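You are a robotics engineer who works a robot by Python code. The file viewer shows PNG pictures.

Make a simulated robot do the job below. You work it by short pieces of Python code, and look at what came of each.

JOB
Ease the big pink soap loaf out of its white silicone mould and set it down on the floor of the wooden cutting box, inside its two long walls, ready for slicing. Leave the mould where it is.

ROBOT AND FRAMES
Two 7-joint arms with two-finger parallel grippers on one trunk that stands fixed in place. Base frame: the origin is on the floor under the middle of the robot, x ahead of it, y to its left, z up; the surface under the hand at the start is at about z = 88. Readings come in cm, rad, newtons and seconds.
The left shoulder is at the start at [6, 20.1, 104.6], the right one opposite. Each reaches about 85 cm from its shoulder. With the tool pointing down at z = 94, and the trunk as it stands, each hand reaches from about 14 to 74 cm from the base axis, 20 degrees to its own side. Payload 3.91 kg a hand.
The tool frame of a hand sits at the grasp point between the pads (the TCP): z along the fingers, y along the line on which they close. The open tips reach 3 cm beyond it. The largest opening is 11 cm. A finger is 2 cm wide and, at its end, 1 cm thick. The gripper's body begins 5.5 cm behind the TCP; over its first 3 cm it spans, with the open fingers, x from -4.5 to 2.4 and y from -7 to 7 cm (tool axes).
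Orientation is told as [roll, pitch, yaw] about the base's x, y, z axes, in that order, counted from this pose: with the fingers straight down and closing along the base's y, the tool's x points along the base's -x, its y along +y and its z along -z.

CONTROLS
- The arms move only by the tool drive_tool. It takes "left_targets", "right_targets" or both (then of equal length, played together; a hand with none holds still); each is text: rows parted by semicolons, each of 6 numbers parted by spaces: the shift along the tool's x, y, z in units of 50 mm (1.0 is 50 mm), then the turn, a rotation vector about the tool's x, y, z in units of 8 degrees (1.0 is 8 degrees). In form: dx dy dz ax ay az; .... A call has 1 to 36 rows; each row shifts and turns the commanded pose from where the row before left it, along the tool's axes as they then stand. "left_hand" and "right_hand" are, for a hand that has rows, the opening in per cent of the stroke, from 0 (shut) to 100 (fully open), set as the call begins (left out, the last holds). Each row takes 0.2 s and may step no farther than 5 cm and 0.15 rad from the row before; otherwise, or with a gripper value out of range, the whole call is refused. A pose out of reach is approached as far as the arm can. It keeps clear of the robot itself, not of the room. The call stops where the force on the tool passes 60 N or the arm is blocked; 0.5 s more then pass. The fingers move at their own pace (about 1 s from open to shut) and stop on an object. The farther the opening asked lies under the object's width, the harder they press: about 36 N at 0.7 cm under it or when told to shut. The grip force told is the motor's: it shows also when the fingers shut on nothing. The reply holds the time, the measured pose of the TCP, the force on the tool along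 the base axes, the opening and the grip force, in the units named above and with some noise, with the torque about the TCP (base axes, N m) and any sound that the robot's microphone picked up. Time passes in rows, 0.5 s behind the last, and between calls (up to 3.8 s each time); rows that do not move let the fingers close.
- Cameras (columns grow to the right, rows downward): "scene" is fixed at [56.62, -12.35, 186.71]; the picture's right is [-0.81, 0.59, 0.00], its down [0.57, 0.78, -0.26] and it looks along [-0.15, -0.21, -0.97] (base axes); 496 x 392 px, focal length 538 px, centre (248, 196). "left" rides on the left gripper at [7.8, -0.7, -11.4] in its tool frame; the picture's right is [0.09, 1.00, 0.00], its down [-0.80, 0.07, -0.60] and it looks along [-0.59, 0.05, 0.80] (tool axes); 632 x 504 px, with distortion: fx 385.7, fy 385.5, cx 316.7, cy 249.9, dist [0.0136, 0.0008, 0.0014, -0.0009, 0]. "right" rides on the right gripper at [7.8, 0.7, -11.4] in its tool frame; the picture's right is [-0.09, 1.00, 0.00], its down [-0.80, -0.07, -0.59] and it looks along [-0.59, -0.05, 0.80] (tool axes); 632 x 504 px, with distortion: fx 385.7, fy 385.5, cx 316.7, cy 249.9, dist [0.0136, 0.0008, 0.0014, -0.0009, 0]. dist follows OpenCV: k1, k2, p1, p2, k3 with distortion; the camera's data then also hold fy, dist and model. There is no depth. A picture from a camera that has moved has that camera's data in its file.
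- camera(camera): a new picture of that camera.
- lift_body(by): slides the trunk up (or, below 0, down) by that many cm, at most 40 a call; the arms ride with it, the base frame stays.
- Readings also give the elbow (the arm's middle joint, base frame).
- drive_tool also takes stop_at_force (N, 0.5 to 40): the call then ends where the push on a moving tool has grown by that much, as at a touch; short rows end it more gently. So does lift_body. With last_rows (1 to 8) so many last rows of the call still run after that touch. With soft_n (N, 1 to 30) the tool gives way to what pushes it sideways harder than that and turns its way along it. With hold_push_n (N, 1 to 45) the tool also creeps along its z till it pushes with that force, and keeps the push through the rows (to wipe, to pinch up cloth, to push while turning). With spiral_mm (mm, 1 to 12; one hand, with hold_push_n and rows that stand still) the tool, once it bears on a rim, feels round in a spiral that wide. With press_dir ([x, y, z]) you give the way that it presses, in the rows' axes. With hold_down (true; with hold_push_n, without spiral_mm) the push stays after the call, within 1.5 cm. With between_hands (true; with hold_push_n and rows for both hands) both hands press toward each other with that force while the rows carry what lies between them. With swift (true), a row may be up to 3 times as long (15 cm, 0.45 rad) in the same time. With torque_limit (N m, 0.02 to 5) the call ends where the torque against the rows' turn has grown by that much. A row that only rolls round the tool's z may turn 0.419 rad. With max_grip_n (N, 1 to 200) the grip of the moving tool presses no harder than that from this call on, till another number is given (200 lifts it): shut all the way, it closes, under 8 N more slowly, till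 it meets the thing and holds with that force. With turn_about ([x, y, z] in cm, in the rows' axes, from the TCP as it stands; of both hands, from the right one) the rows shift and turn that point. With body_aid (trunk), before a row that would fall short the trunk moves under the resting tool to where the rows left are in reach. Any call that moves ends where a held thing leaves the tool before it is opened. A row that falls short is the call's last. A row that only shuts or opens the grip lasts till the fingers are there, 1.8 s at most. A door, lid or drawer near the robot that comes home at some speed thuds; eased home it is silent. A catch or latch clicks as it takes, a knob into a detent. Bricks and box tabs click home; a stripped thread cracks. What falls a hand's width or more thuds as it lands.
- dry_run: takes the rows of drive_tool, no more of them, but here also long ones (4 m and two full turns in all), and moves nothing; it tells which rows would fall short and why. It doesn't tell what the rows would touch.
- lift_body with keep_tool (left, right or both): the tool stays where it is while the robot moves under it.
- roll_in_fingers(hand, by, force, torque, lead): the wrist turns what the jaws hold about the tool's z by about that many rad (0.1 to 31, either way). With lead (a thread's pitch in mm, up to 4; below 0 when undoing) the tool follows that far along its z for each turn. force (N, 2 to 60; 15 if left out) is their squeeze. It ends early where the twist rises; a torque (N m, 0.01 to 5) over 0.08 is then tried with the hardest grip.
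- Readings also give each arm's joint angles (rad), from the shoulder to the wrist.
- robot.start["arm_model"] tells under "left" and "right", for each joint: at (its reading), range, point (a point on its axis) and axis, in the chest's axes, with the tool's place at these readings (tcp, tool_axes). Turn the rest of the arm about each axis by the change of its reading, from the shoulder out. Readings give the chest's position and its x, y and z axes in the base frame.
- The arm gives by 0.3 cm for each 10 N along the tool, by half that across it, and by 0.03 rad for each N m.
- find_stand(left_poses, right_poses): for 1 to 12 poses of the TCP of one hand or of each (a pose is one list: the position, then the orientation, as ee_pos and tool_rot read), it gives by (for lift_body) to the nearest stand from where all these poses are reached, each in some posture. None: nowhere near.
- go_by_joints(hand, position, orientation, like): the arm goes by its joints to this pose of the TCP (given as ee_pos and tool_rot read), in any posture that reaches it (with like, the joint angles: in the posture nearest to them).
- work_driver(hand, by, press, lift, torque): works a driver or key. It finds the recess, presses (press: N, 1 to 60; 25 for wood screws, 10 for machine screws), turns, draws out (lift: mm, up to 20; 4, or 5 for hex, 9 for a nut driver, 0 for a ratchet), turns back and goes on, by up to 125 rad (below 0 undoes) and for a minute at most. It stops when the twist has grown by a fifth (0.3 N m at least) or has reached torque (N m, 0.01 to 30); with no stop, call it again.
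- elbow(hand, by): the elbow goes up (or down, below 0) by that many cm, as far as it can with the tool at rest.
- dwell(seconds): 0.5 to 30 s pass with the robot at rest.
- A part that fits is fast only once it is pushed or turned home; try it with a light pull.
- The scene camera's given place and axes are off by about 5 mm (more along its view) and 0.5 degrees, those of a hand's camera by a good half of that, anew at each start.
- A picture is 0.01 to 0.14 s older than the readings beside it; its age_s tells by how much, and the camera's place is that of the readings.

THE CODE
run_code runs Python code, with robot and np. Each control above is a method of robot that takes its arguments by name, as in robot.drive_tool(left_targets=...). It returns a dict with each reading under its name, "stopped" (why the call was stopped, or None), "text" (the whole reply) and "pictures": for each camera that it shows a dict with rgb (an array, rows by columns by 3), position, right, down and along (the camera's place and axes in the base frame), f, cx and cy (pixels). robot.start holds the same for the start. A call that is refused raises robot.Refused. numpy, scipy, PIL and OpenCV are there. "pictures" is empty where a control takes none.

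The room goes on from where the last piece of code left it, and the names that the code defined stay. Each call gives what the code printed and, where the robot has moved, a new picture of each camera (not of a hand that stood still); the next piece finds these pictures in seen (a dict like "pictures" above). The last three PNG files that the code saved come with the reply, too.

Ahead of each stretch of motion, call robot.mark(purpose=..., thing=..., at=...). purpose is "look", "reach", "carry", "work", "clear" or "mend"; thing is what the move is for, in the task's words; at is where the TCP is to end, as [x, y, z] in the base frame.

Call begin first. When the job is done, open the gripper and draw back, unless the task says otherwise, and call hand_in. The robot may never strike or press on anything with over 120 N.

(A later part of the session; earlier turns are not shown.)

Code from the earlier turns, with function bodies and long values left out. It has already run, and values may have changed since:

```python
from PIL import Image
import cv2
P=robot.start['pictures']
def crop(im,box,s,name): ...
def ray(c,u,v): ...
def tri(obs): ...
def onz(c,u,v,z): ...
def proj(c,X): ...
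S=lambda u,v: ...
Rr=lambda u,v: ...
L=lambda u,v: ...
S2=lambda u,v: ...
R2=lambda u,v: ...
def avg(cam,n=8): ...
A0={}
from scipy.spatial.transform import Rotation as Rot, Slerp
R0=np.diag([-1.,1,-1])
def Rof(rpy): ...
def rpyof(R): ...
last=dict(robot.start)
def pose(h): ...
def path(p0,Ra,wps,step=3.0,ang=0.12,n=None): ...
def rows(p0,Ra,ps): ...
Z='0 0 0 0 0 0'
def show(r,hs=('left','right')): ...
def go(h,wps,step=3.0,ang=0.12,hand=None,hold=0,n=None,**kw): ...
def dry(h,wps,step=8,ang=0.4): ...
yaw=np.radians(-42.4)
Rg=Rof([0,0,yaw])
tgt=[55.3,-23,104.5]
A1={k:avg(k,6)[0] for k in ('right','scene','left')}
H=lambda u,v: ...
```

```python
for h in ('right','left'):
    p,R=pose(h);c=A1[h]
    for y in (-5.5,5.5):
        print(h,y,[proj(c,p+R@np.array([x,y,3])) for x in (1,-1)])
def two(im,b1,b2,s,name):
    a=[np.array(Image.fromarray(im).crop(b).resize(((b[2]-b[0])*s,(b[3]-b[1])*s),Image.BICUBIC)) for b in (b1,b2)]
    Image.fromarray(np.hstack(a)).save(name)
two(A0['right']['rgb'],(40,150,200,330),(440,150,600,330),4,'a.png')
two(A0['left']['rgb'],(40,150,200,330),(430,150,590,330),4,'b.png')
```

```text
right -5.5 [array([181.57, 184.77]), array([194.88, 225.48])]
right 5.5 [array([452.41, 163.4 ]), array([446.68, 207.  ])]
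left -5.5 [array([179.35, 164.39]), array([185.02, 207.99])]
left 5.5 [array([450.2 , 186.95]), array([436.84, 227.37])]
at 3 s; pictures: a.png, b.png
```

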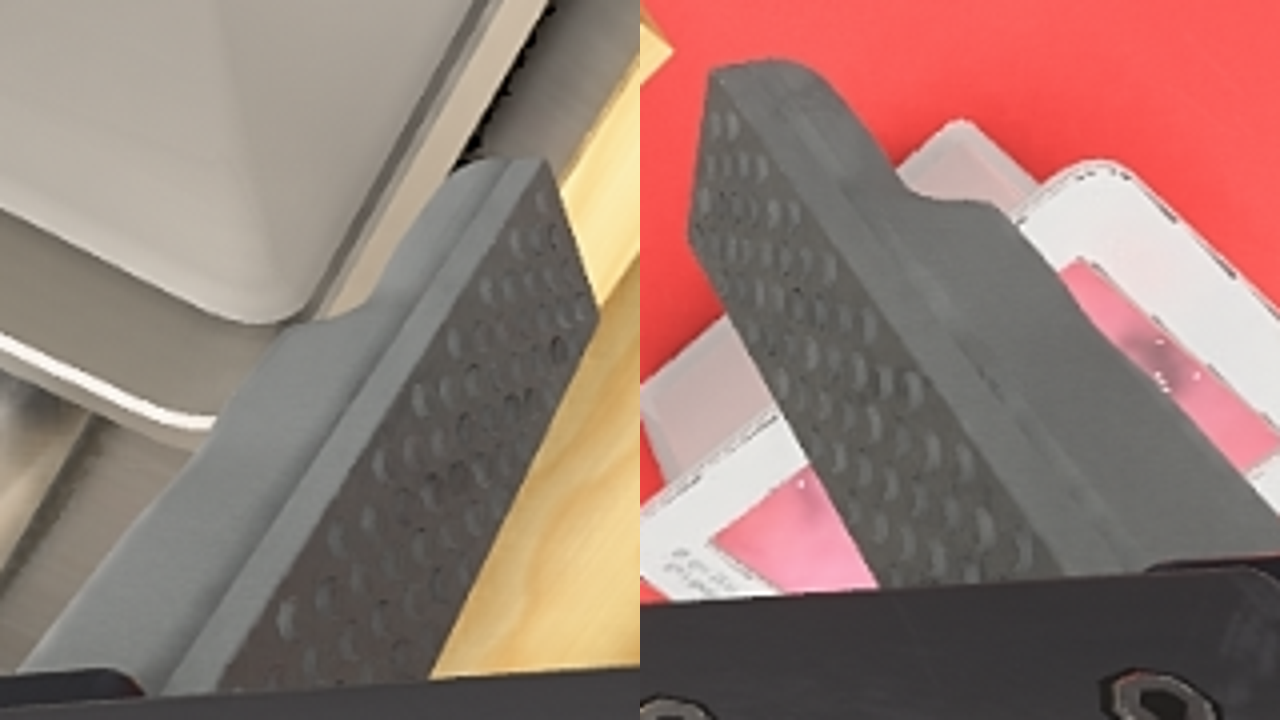

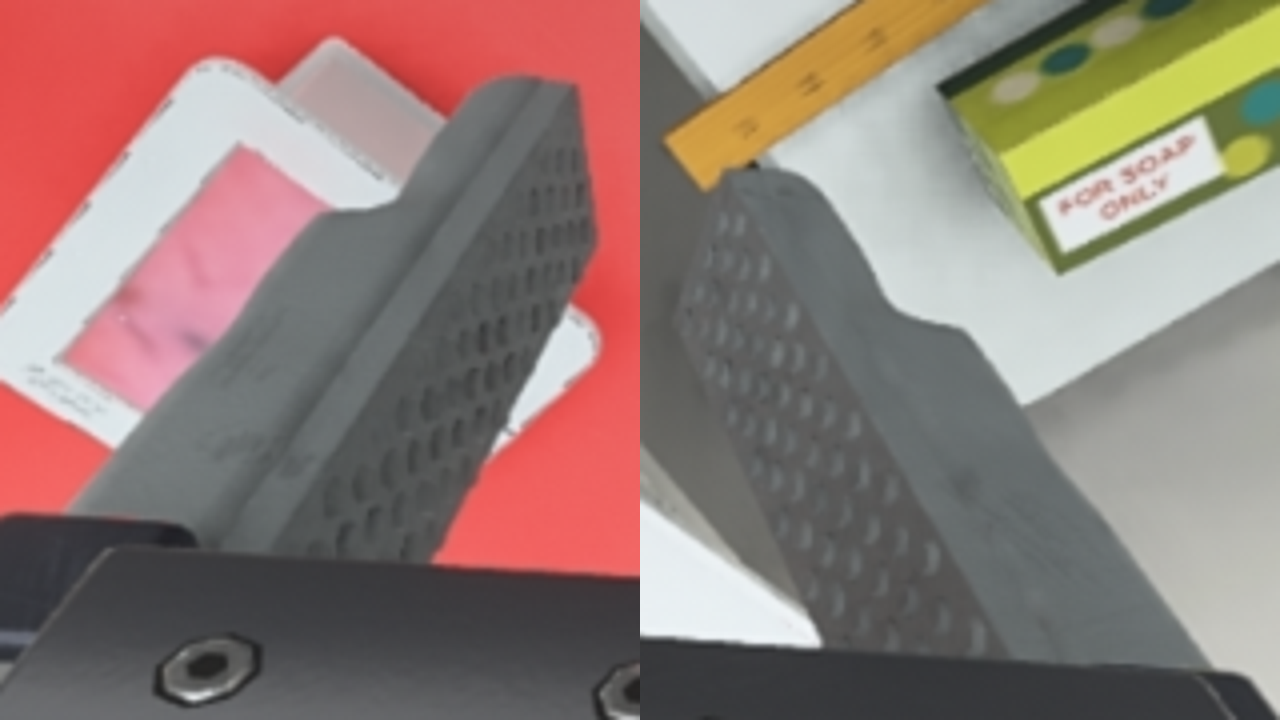

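```python
from scipy.optimize import least_squares
def adj(c,d):
    B=np.array([c['right'],c['down'],c['along']]).T
    U,_,V=np.linalg.svd(B);B=U@V
    B2=B@Rot.from_rotvec(np.radians(d[3:])).as_matrix()
    o=dict(c);o.update(position=np.array(c['position'])+B@d[:3],right=B2[:,0],down=B2[:,1],along=B2[:,2]);return o
for D in (P,A0,A1):
    for k in D: D[k]['name']=k
H2=lambda u,v:(A1['right'],u/4-.5,60+v/4-.5)
L2=lambda u,v:(A1['left'],u/3-.5,v/3-.5)
pts={
'TL':[H(364,940),Rr(188,626),L(172,501),S(283,243)],
'TR':[H(232,303),Rr(651,271),L(402,229),S(716,291)],
'BR':[H(901,243),Rr(915,503),S(675,660)],
'BL':[H(878,905),S(232,612)],
'd1':[H(371,804),Rr(302,554),L(254,447)],
'd2':[H(511,290),Rr(750,377),S(690,444)],
'd3':[H(631,282),Rr(796,419)],
'd4':[H(863,755),S(353,611)],
'botTR':[Rr(503,97),L(518,94)],
'nit':[S2(924,430),R2(906,447)],
'not':[S2(922,468),R2(955,488)],
'fit':[S2(954,203),R2(546,138)],
'fot':[S2(957,170),R2(476,78)],
'nib':[R2(833,330),H2(184,229)],
'flo':[R2(792,375)],
}
del pts['flo']
names=list(pts)
X0=np.array([tri(pts[n])[0] for n in names])
fing={'right':[(-1,1,175.3,189.3),(-1,-1,189.5,228.5),(1,1,456.8,167),(1,-1,451.8,209)],
      'left':[(-1,1,183.8,170.3),(-1,-1,188.8,209.5),(1,1,450.8,192.5),(1,-1,438.8,228.8)]}
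fp={h:pose(h) for h in fing}
def res(x,pts,names):
    d={k:x[6*i:6*i+6] for i,k in enumerate(('scene','left','right'))}
    hw,tz,op=x[18:21];X=x[21:].reshape(-1,3);o=[]
    o+=list(d['scene']/[.5,.5,1,.5,.5,.5])
    for k in('left','right'):o+=list(d[k]/[.3,.3,.5,.3,.3,.3])
    o+=[(hw-.95)/.1,(tz-3)/.1,(op-5.5)/.03]
    for n,Xi in zip(names,X):
        for c,u,v in pts[n]: o+=list((proj(adj(c,d[c['name']]),Xi)-[u,v])/.6)
    for h in fing:
        p,R=fp[h];c=adj(A1[h],d[h])
        for sy,sx,u,v in fing[h]: o+=list((proj(c,p+R@np.array([sx*hw,sy*op,tz]))-[u,v])/1.)
    return np.array(o)
sol=least_squares(res,np.r_[np.zeros(18),.95,3,5.5,X0.ravel()],args=(pts,names),loss='soft_l1')
x=sol.x;CAL={k:x[6*i:6*i+6] for i,k in enumerate(('scene','left','right'))}
print(CAL,x[18:21],np.sqrt(np.mean(sol.fun**2)))
W=dict(zip(names,x[21:].reshape(-1,3)))
for n in names:print(n,W[n])
nr=np.linalg.norm
print(nr(W['TL']-W['TR']),nr(W['BR']-W['TR']),nr(W['BL']-W['BR']),nr(W['BL']-W['TL']),nr(W['nit']-W['fit']))
print(np.mean([W[k] for k in('TL','TR','BR','BL')],0))
```

```text
{'scene': array([ 0.11,  0.18,  1.54, -0.33,  0.19, -0.03]), 'left': array([-0.01, -0.06, -0.23,  0.13, -0.32,  0.  ]), 'right': array([-0.01, -0.21,  0.57, -0.05,  0.12,  0.13])} [0.93 2.97 5.51] 0.383101497481189
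TL [ 58.39 -31.58  94.59]
TR [ 50.62 -24.48  94.59]
BR [ 56.42 -18.08  94.6 ]
BL [ 64.24 -25.11  94.61]
d1 [ 56.86 -29.46  94.34]
d2 [ 53.21 -21.93  94.4 ]
d3 [ 54.28 -20.79  94.4 ]
d4 [ 61.95 -23.43  94.39]
botTR [ 50.25 -24.49  88.32]
nit [ 42.05 -36.39  98.11]
not [ 43.17 -35.14  98.13]
fit [ 34.92 -44.13  97.95]
fot [ 33.8  -45.41  97.63]
nib [ 42.15 -36.23  88.53]
10.527138625825291 8.635636289943113 10.524175594376594 8.720350950309196 10.51859861411376
[ 57.42 -24.81  94.6 ]
at 3 s; pictures: none, as the robot has not moved
```

```python
C=np.array([57.42,-24.81,94.6])
uu=(W['TL']-W['TR']+W['BL']-W['BR']);uu[2]=0;uu/=nr(uu);nn=np.array([-uu[1],uu[0],0]);zz=np.array([0,0,1.])
yaw=np.arctan2(uu[1],uu[0]);print(np.degrees(yaw));Rg=Rof([0,0,yaw])
robot.mark(purpose='reach',thing='white silicone mould',at=[57.42,-24.81,98.4])
r=go('right',[(C+3.8*zz,Rg)],step=2.5,hand=92)
robot.mark(purpose='work',thing='white silicone mould',at=[57.42,-24.81,96.6])
r=go('right',[(C+2.0*zz,Rg)],step=0.15,stop_at_force=12)
```

```text
-42.167945064938706
t 4.2 stopped None
right ee_pos=[57.44, -24.94, 98.44] tool_rot=[0.004, -0.002, -0.744] contact_force=[-0.1, 0.5, -0.3] torque=[-0.02, 0.0, 0.05] width=10.12 gripper_force=0.1
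  | right joints allow a turn about the tool's z of: [2.618, -4.014]
t 7.2 stopped stopped in row 13 (right hand): the force on the tool changed by as much as was asked; the commanded pose now lies on the row's line, as far along as the tool got
right ee_pos=[57.49, -24.64, 97.62] tool_rot=[0.003, -0.007, -0.736] contact_force=[-0.9, -1.7, 4.8] torque=[0.0, 0.08, 0.01] width=10.1 gripper_force=1.0
  | right joints allow a turn about the tool's z of: [2.618, -4.014]
  | stopped in row 13 (right hand): the force on the tool changed by as much as was asked; the commanded pose now lies on the row's line, as far along as the tool got
at 7 s; pictures: scene, right
```

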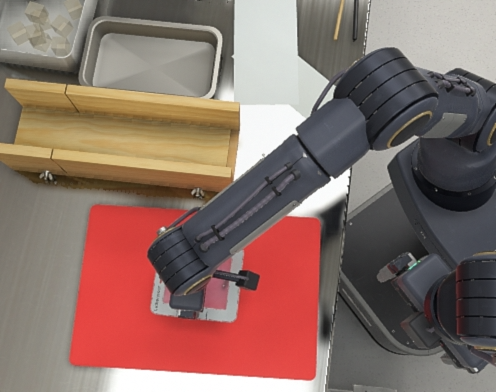

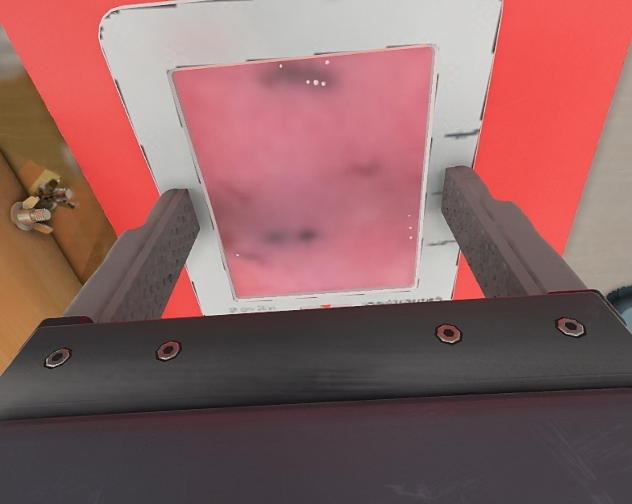

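```python
def shot(k,n=4):
    c=avg(k,n)[0];c['name']=k;o=adj(c,CAL[k]);o['raw']=c;return o
A2=shot('right')
def overlay(c,segs,name,s=2,box=None,col=(0,255,0)):
    box=box or (0,0,c['rgb'].shape[1],c['rgb'].shape[0])
    im=np.array(Image.fromarray(c['rgb']).crop(box).resize(((box[2]-box[0])*s,(box[3]-box[1])*s),Image.BICUBIC))
    for a,b in segs:
        q=[(proj(c,a+(b-a)*t)-box[:2]+.5)*s for t in np.linspace(0,1,6)]
        cv2.polylines(im,[np.int32(np.round(q))],False,col,1,cv2.LINE_AA)
    Image.fromarray(im).save(name)
def rect(c,a,b):
    q=[c+a+b,c+a-b,c-a-b,c-a+b];return [(q[i],q[i-1]) for i in range(4)]
overlay(A2,rect(C,uu*5.26,nn*4.33)+rect(C,uu*7.26,nn*6.33),'a.png',3,(80,0,520,330))
c1=adj(A1['right'],CAL['right'])
for p in [(300,133),(800,82),(100,420),(200,770),(1062,250),(1010,780),(500,1022),(850,997)]:
    q=onz(c1,*H(*p)[1:],94.6)-C;print(p,q@uu,q@nn)
print(r['text'])
```

```text
(300, 133) -7.158379051611053 -3.0511003121380282
(800, 82) -7.193194234232885 3.027023020697418
(100, 420) -3.896089191557394 -6.43074621275496
(200, 770) 1.693131365529126 -6.3544354565389565
(1062, 250) -4.990610742104499 6.351252561334134
(1010, 780) 2.9678181989629575 6.353573775970902
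(500, 1022) 7.301604066745698 -2.2456774631067966
(850, 997) 7.247828202576734 3.931189963022853
t: 7.2
left_ee_pos: [37.74, -2.09, 120.69]
left_tool_rot: [0.0, 0.002, -0.002]
left_contact_force: [-0.3, 0.3, 0.2]
left_torque: [0.02, -0.01, -0.02]
left_width: 11.01
left_gripper_force: 0.1
left_joint angles: [-1.005, 0.471, -0.302, 1.225, -0.127, 1.696, 0.719]
left_elbow: [14.42, 18.45, 137.28]
right_ee_pos: [57.49, -24.64, 97.62]
right_tool_rot: [0.003, -0.007, -0.736]
right_contact_force: [-0.9, -1.7, 4.8]
right_torque: [0.0, 0.08, 0.01]
right_width: 10.1
right_gripper_force: 1.0
right_joint angles: [-0.223, 0.737, -0.377, 1.229, -0.11, 1.185, 0.717]
right_elbow: [28.18, -24.2, 129.88]
right joints allow a turn about the tool's z of: [2.618, -4.014]
trunk travel left (down, up): [-49.0, 10.0]
chest position: [0.2, -0.01, 104.58]
chest axes: [[1.0, 0.0, -0.0016], [0.0, 1.0, 0.0005], [0.0016, -0.0005, 1.0]]
stopped in row 13 (right hand): the force on the tool changed by as much as was asked; the commanded pose now lies on the row's line, as far along as the tool got
at 7 s; pictures: a.png
```

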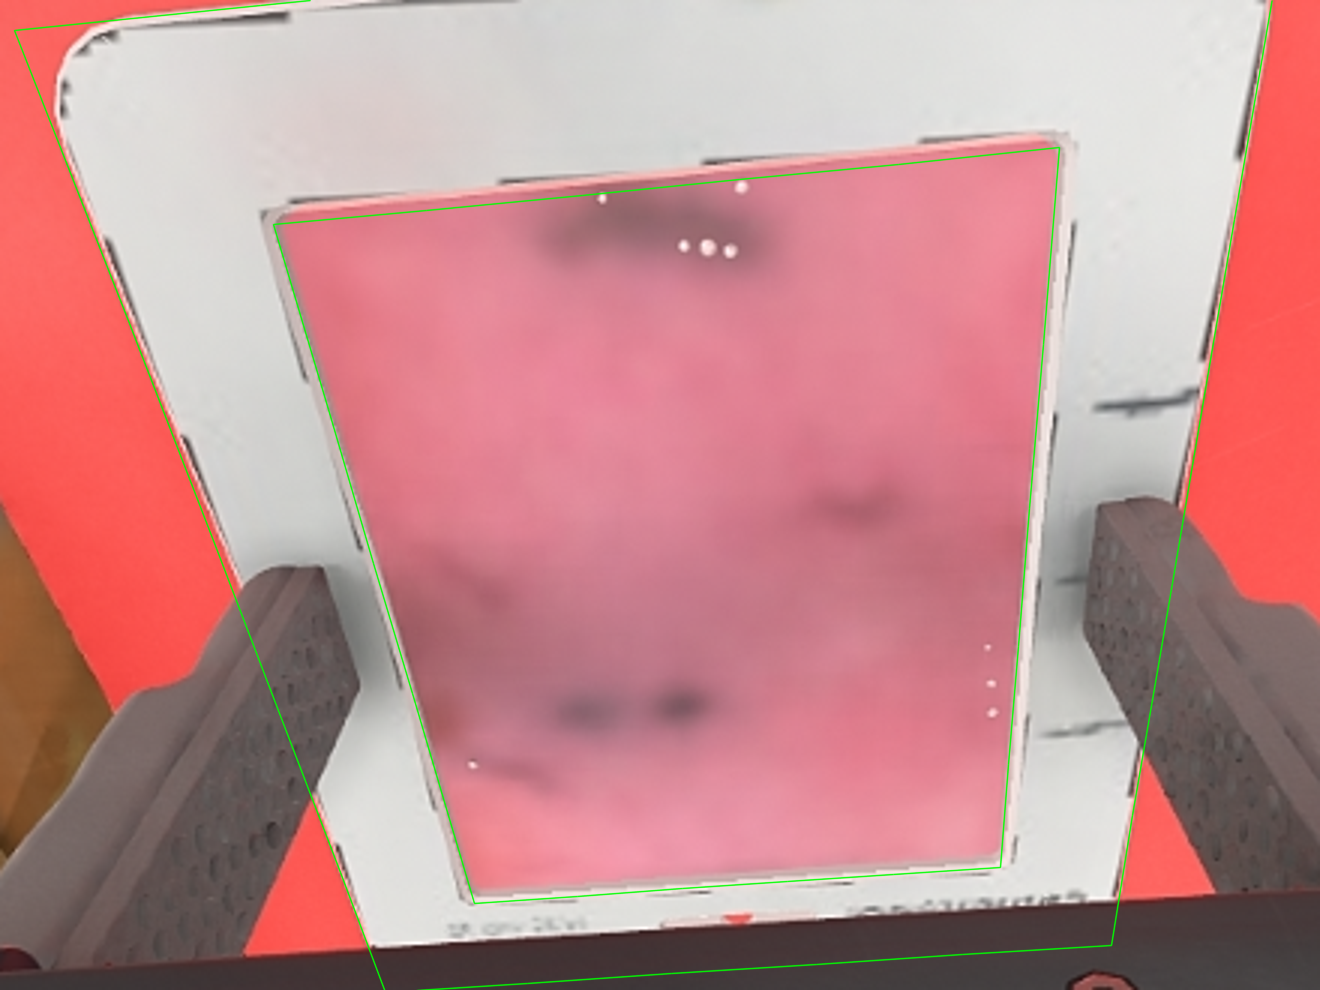

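```python
p,R=pose('right')
robot.mark(purpose='work',thing='white silicone mould',at=list(p-0.8*zz))
r=go('right',[(p-0.8*zz,R)],step=0.3,hold=2)
A3=shot('right')
overlay(A3,rect(C,uu*5.26,nn*4.33)+rect(C,uu*7.26,nn*6.33),'a.png',3,(80,0,520,330))
```

```text
t 8.2 stopped None
right ee_pos=[57.53, -24.61, 97.3] tool_rot=[0.003, -0.002, -0.736] contact_force=[0.6, -0.3, 14.7] torque=[-0.08, 0.01, 0.03] width=10.19 gripper_force=2.9
  | right joints allow a turn about the tool's z of: [2.618, -4.014]
at 8 s; pictures: scene, a.png
```

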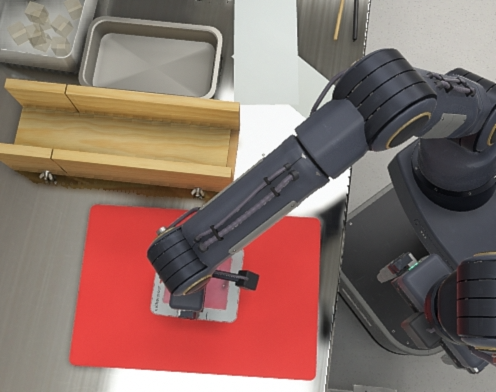

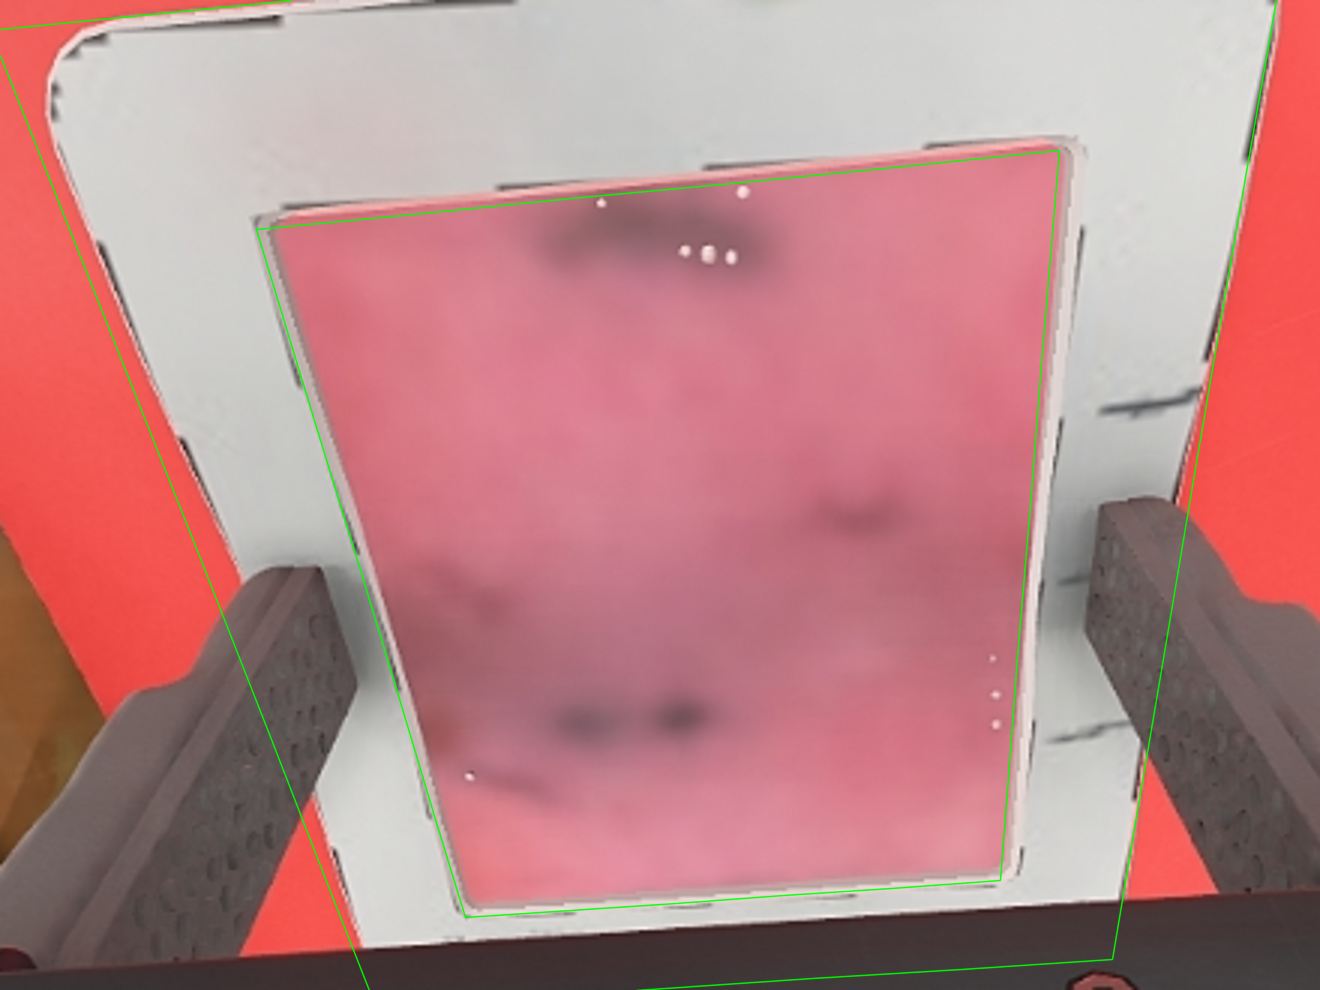

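```python
def ortho(c,z,cen=None,half=(9,8),s=55,a=None,b=None):
    cen=C if cen is None else cen
    a=uu if a is None else a;b=nn if b is None else b
    U,N=np.meshgrid(np.arange(-half[0],half[0],1/s),np.arange(-half[1],half[1],1/s),indexing='ij')
    o=np.array(cen,float).copy()
    if z is not None:o[2]=z
    X=o+U[...,None]*a+N[...,None]*b-c['position']
    q=np.stack([X@c['right'],X@c['down'],X@c['along']],-1)
    xx,yy=q[...,0]/q[...,2],q[...,1]/q[...,2]
    if 'dist' in c:
        k1,k2,p1,p2,_=c['dist'];r2=xx*xx+yy*yy;f=1+k1*r2+k2*r2*r2
        xx,yy=xx*f+2*p1*xx*yy+p2*(r2+2*xx*xx),yy*f+p1*(r2+2*yy*yy)+2*p2*xx*yy
    return cv2.remap(c['rgb'],np.float32(c['cx']+c['f']*xx),np.float32(c['cy']+c.get('fy',c['f'])*yy),cv2.INTER_CUBIC)
def grid(im,half,s,every=1):
    im=im.copy();o=im.copy()
    for i in range(0,2*half[0]+1,every):cv2.line(o,(0,i*s),(im.shape[1],i*s),(0,120,0) if i!=half[0] else (0,0,255),1)
    for i in range(0,2*half[1]+1,every):cv2.line(o,(i*s,0),(i*s,im.shape[0]),(0,120,0) if i!=half[1] else (0,0,255),1)
    return cv2.addWeighted(im,.6,o,.4,0)
Image.fromarray(np.hstack([grid(ortho(c,94.5,half=(8,7),s=45),(8,7),45) for c in (c1,A2,A3)])).save('a.png')
```

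```text
at 8 s; pictures: a.png
```

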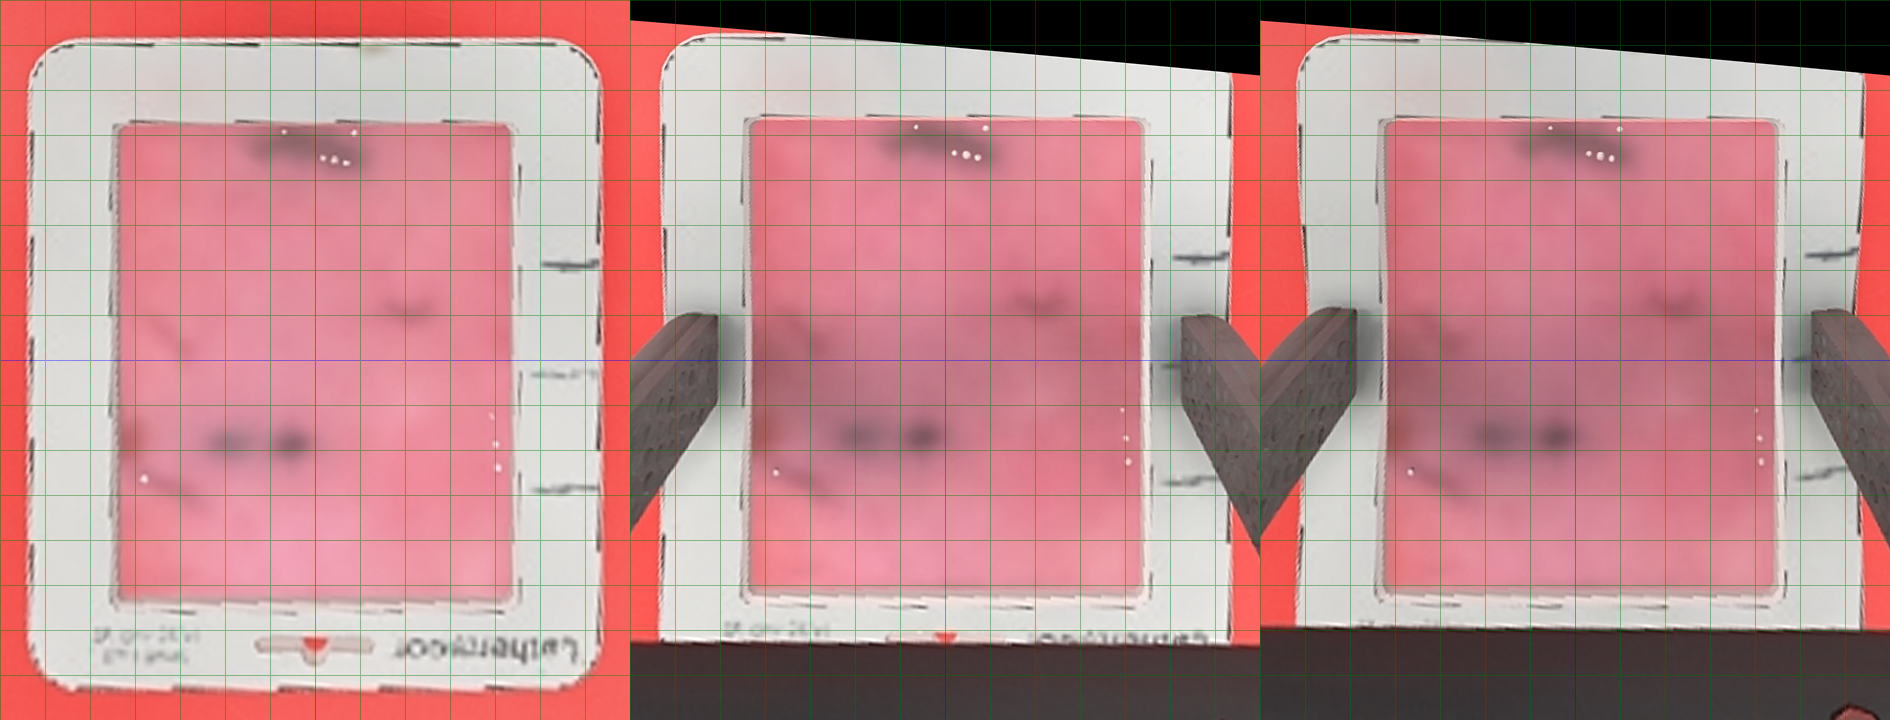

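```python
Re=Rof([0,0,yaw+np.pi/2])
CMD={'left':pose('left')}
p,R=pose('right');CMD['right']=(p+np.array([0,-0.05,-0.5]),R)
def go(h,wps,step=3.0,ang=0.12,hand=None,hold=0,n=None,ps=None,**kw):
    p0,Ra=CMD[h];ps=ps or path(p0,Ra,wps,step,ang,n);o=rows(p0,Ra,ps)+[Z]*hold
    a={h+'_targets':';'.join(o)}
    if hand is not None:a[h+'_hand']=hand
    r=robot.drive_tool(**a,**kw);last.update(r);show(r,(h,))
    if r['stopped']: CMD[h]=pose(h)
    elif ps: CMD[h]=ps[-1]
    print('cmd',CMD[h][0],np.round(rpyof(CMD[h][1]),3).tolist())
    return r
Bc=(W['nit']+W['fit'])/2+uu*15
dry('right',[(C+5*zz,Rg),(C+4*zz,Re),(C+16*zz,Re),([Bc[0],Bc[1],110],Re),([Bc[0],Bc[1],98],Re)])
tg=C+3.6*zz-0.03*uu
robot.mark(purpose='reach',thing='pink soap loaf',at=list(tg))
ps=[(C+3.5*zz,Rg),(C+4.3*zz,Rg)]
for i,f in enumerate([.07,.2,.38,.58,.77,.92,1]):
    ps.append((C+4.4*zz if f<.8 else (tg+0.4*zz if f<1 else tg),Rof([0,0,yaw+f*np.pi/2])))
try:
    r=go('right',None,ps=ps)
except robot.Refused as e:
    print(e)
    ps=ps[:2]+[(C+4.4*zz if i<10 else tg+(12-i)*.3*zz,Rof([0,0,yaw+i/12*np.pi/2])) for i in range(1,13)]
    r=go('right',None,ps=ps,hand=100)
```

```text
every row is in reach
row 8 steps farther than a row can; nothing moved
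t 11.5 stopped None
right ee_pos=[57.33, -24.85, 98.02] tool_rot=[0.001, 0.006, 0.842] contact_force=[0.1, 0.2, -0.7] torque=[0.0, -0.01, 0.01] width=10.99 gripper_force=0.0
  | right joints allow a turn about the tool's z of: [4.189, -2.443]
cmd [ 57.4  -24.79  98.2 ] [0.0, 0.0, 0.835]
at 11 s; pictures: scene, right
```

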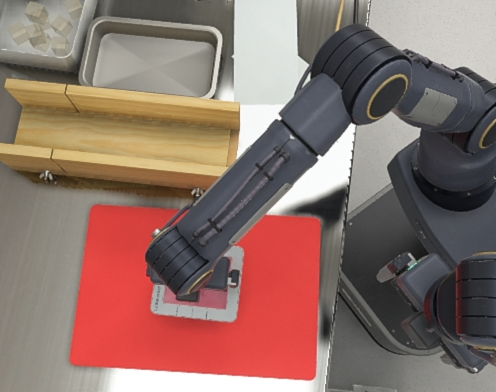

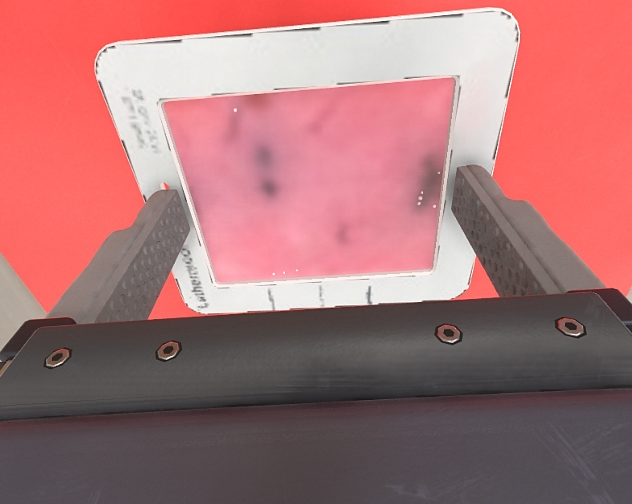

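```python
A4=shot('right')
def fullshot_pose(c,h):
    raw=c['raw'];r0=A1[h];p0,Ra=fp[h]
    B0=np.array([r0['right'],r0['down'],r0['along']]).T;B=np.array([raw['right'],raw['down'],raw['along']]).T
    R=B@B0.T@Ra
    return raw['position']-R@Ra.T@(r0['position']-p0),R
p,R=fullshot_pose(A4,'right');print(p,rpyof(R).tolist(),(p-C)@uu,(p-C)@nn)
im1=grid(ortho(A4,94.4,half=(6,8),s=70,a=nn,b=-uu),(6,8),70)
im2=grid(ortho(A4,p[2]-2.97,half=(2,8),s=70,a=nn,b=-uu),(2,8),70)
Image.fromarray(np.vstack([im1,im2])).save('a.png')
two(A4['rgb'],(145,140,235,260),(405,130,495,250),7,'b.png')
```

```text
[ 57.27 -24.77  97.99] [0.002431763697324063, 0.006971973434397594, 0.8386979305257525] -0.1381160750104906 -0.07085406616493645
at 11 s; pictures: a.png, b.png
```

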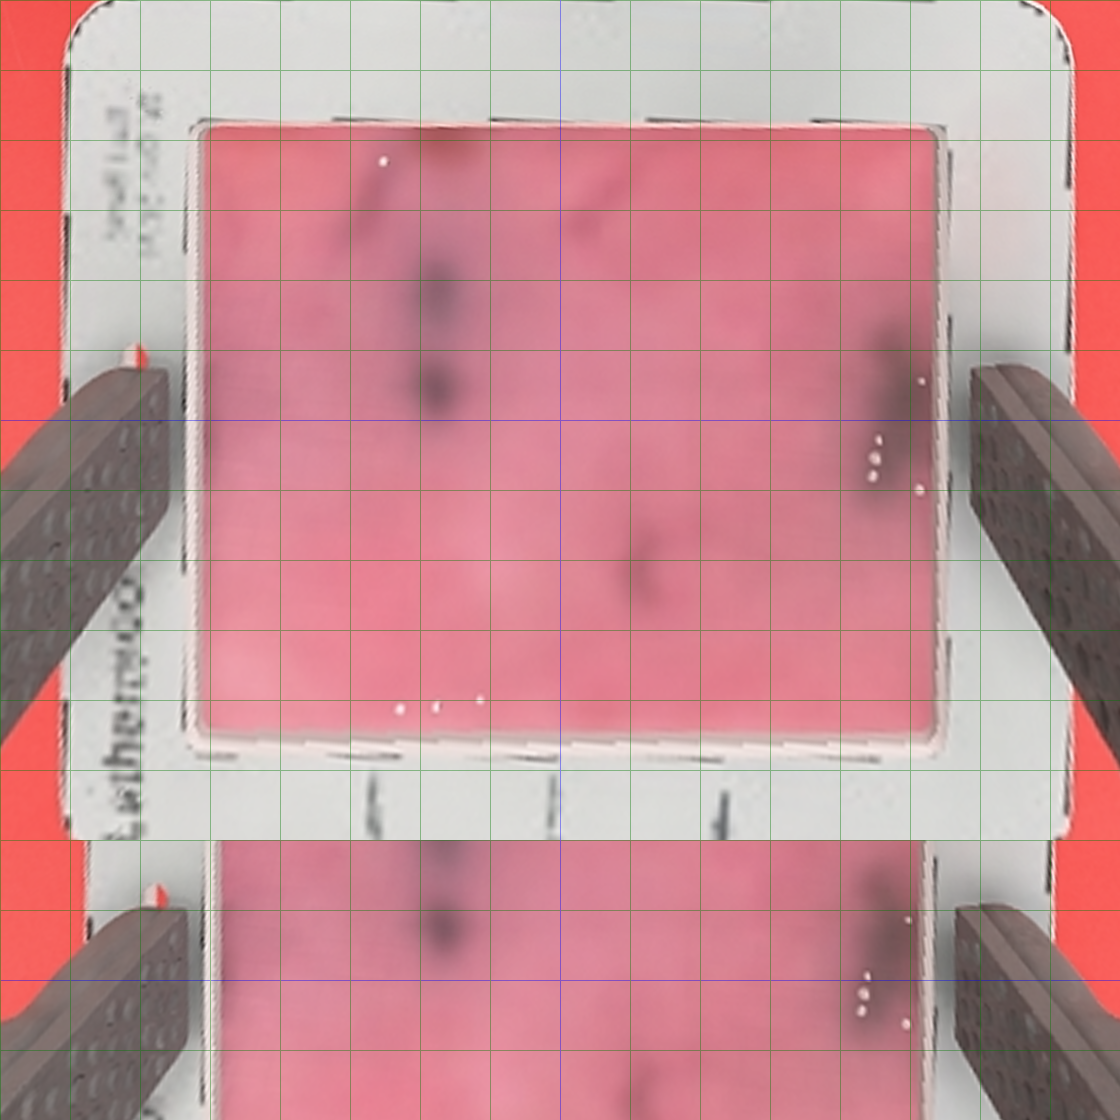

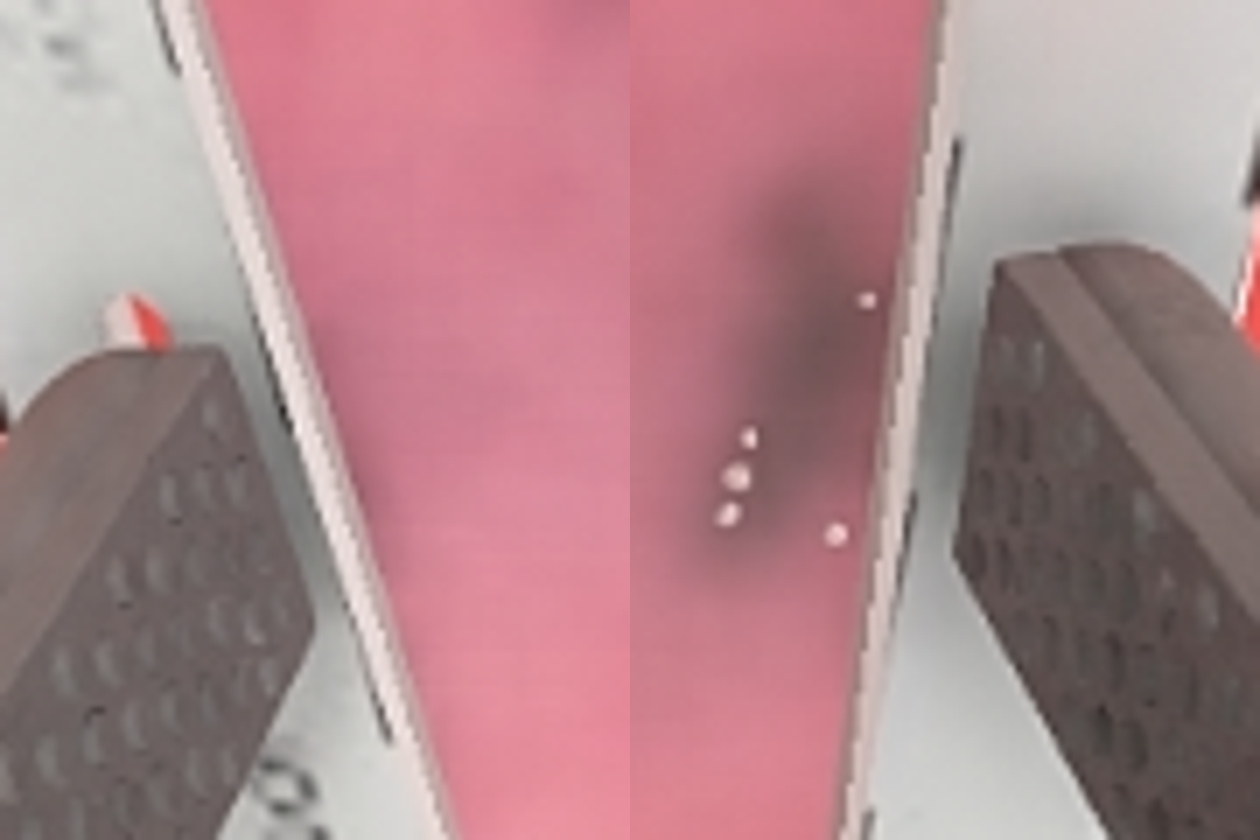

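```python
CMD['right']=(CMD['right'][0]-np.array([0.08,0,0.2]),Re)
p0=CMD['right'][0]
tg=p0+0.15*nn-2.6*zz
robot.mark(purpose='work',thing='white silicone mould',at=list(tg+1.3*zz))
r=go('right',[(p0+0.15*nn-0.3*zz,Re),(tg,Re)],step=0.25,hold=2)
A5=shot('right');Image.fromarray(A5['rgb']).crop((70,0,560,330)).resize((1470,990),Image.BICUBIC).save('a.png')
B5=shot('left');crop(B5['rgb'],(0,120,220,300),5,'b.png')
```

```text
t 14.4 stopped None
right ee_pos=[57.39, -24.76, 97.05] tool_rot=[-0.007, 0.0, 0.835] contact_force=[-2.3, -0.8, 32.0] torque=[0.02, 0.17, 0.04] width=11.01 gripper_force=0.8
  | right joints allow a turn about the tool's z of: [4.189, -2.618]
cmd [ 57.42 -24.68  95.4 ] [0.0, 0.0, 0.835]
at 14 s; pictures: scene, right, a.png, b.png
```

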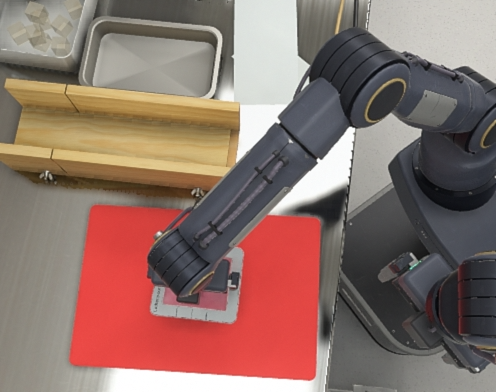

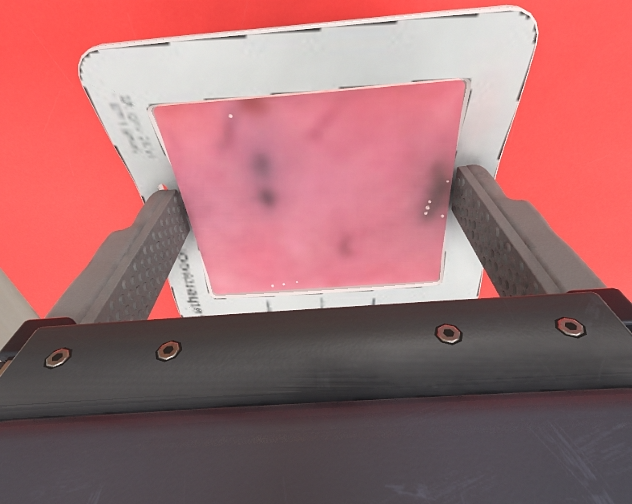

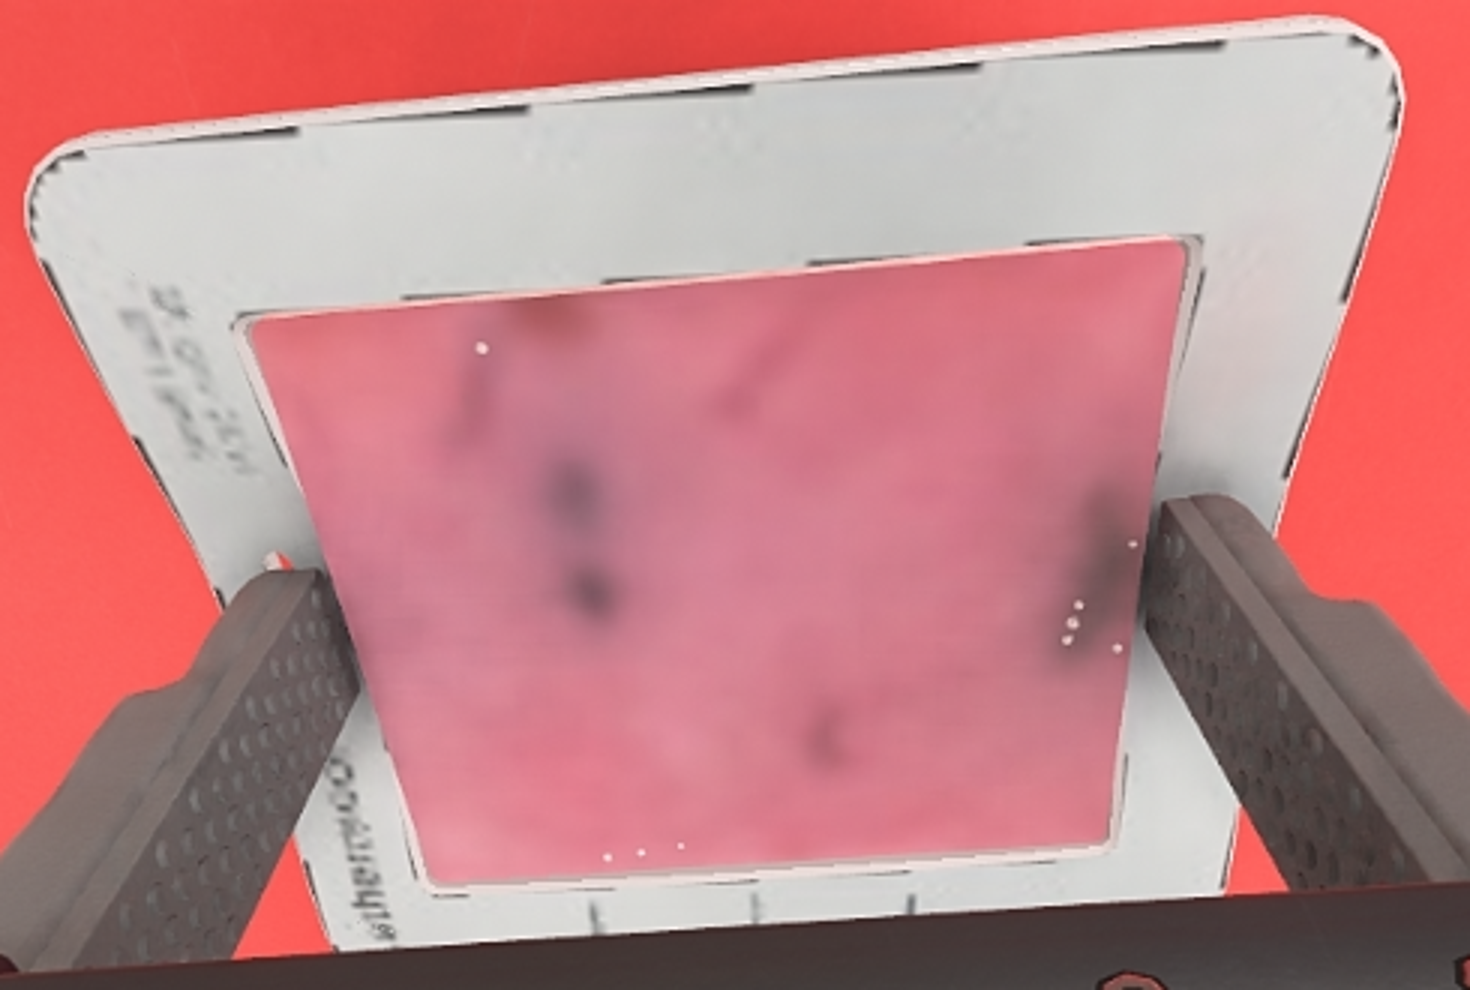

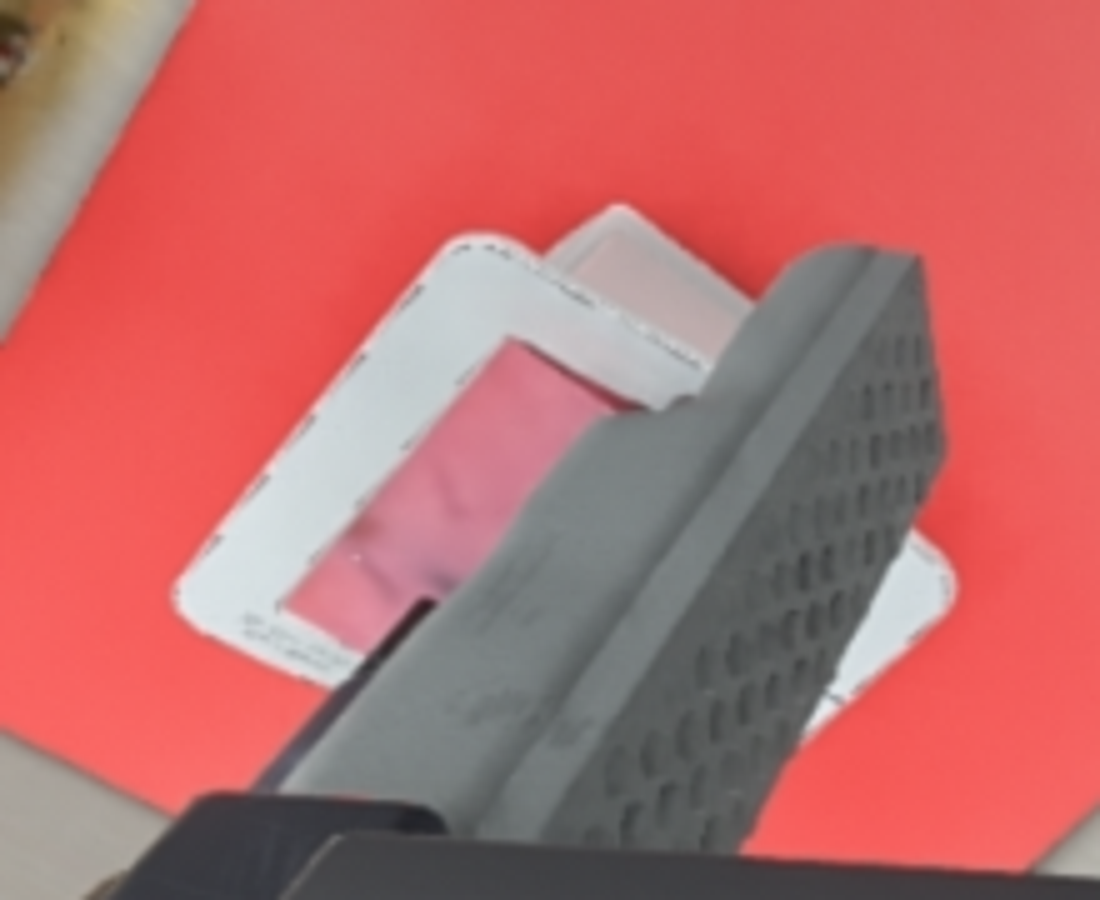

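```python
def dotref(c,uv,w=3):
    g=c['rgb'][...,1].astype(float);u,v=int(round(uv[0])),int(round(uv[1]))
    s=cv2.GaussianBlur(g,(0,0),.8)[v-w:v+w+1,u-w:u+w+1];j,i=np.unravel_index(s.argmax(),s.shape);u+=i-w;v+=j-w
    s=g[v-2:v+3,u-2:u+3];s=np.clip(s-(np.median(g[v-4:v+5,u-4:u+5])*.7+s.max()*.3),0,None)
    yy,xx=np.mgrid[-2:3,-2:3];return np.array([u+(s*xx).sum()/s.sum(),v+(s*yy).sum()/s.sum()])
D={}
for k in ('d1','d2','d3','d4'):
    obs=[(c,*dotref(c,proj(c,W[k]),w)) for c,w in ((c1,2),(A2,5),(A4,4))]
    D[k],e=tri(obs);print(k,D[k],np.round(e,3),[np.round(o[1:],1) for o in obs])
g5={'d1':(230,115.5),'d2':(447,181),'d3':(442,215.5),'d4':(272,285)}
uv5={k:dotref(A5,g5[k],2) for k in g5};uv4={k:dotref(A4,proj(A4,W[k]),4) for k in g5}
D4={k:onz(A4,*uv4[k],94.4) for k in g5}
f=lambda t:np.concatenate([proj(A5,C+Rot.from_rotvec([0,0,t[3]]).apply(D4[k]-C)+t[:3])-uv5[k] for k in g5])
s=least_squares(f,np.zeros(4));print(s.x,s.fun)
print(fullshot_pose(A5,'right')[0])
```

```text
d1 [ 56.74 -29.27  94.6 ] [0.07 0.06 0.01] [array([267.2, 225.7]), array([237. , 254.5]), array([234.9, 109.7])]
d2 [ 53.17 -21.85  94.57] [0.05 0.06 0.03] [array([302.2,  97.2]), array([280.3,  65.5]), array([438.6, 172.4])]
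d3 [ 54.22 -20.73  94.55] [0.04 0.06 0.03] [array([332.1,  94.9]), array([326.6,  61.8]), array([434.1, 205.8])]
d4 [ 61.84 -23.34  94.52] [0.07 0.04 0.03] [array([390.5, 213.5]), array([410.4, 237.1]), array([273.4, 273.5])]
[ 0.09  0.09 -0.02  0.  ] [-0.25 -0.09  0.01  0.15 -0.02  0.19  0.35 -0.28]
[ 57.44 -24.63  96.94]
at 14 s; pictures: none, as the robot has not moved
```

```python
p0=CMD['right'][0]
robot.mark(purpose='work',thing='white silicone mould',at=[57.4,-24.72,96.7])
r=go('right',[(p0-1.25*zz,Re)],step=0.25,hold=2)
A6=shot('right');Image.fromarray(A6['rgb']).crop((70,0,560,330)).resize((1470,990),Image.BICUBIC).save('a.png')
B6=shot('left');crop(B6['rgb'],(0,120,220,300),5,'b.png')
```

```text
t 15.9 stopped None
right ee_pos=[57.55, -24.7, 96.51] tool_rot=[-0.011, -0.009, 0.836] contact_force=[-1.7, -1.3, 48.1] torque=[0.07, 0.16, 0.02] width=11.01 gripper_force=0.9
  | right joints allow a turn about the tool's z of: [4.189, -2.618]
cmd [ 57.42 -24.68  94.15] [0.0, 0.0, 0.835]
at 16 s; pictures: scene, right, a.png, b.png
```

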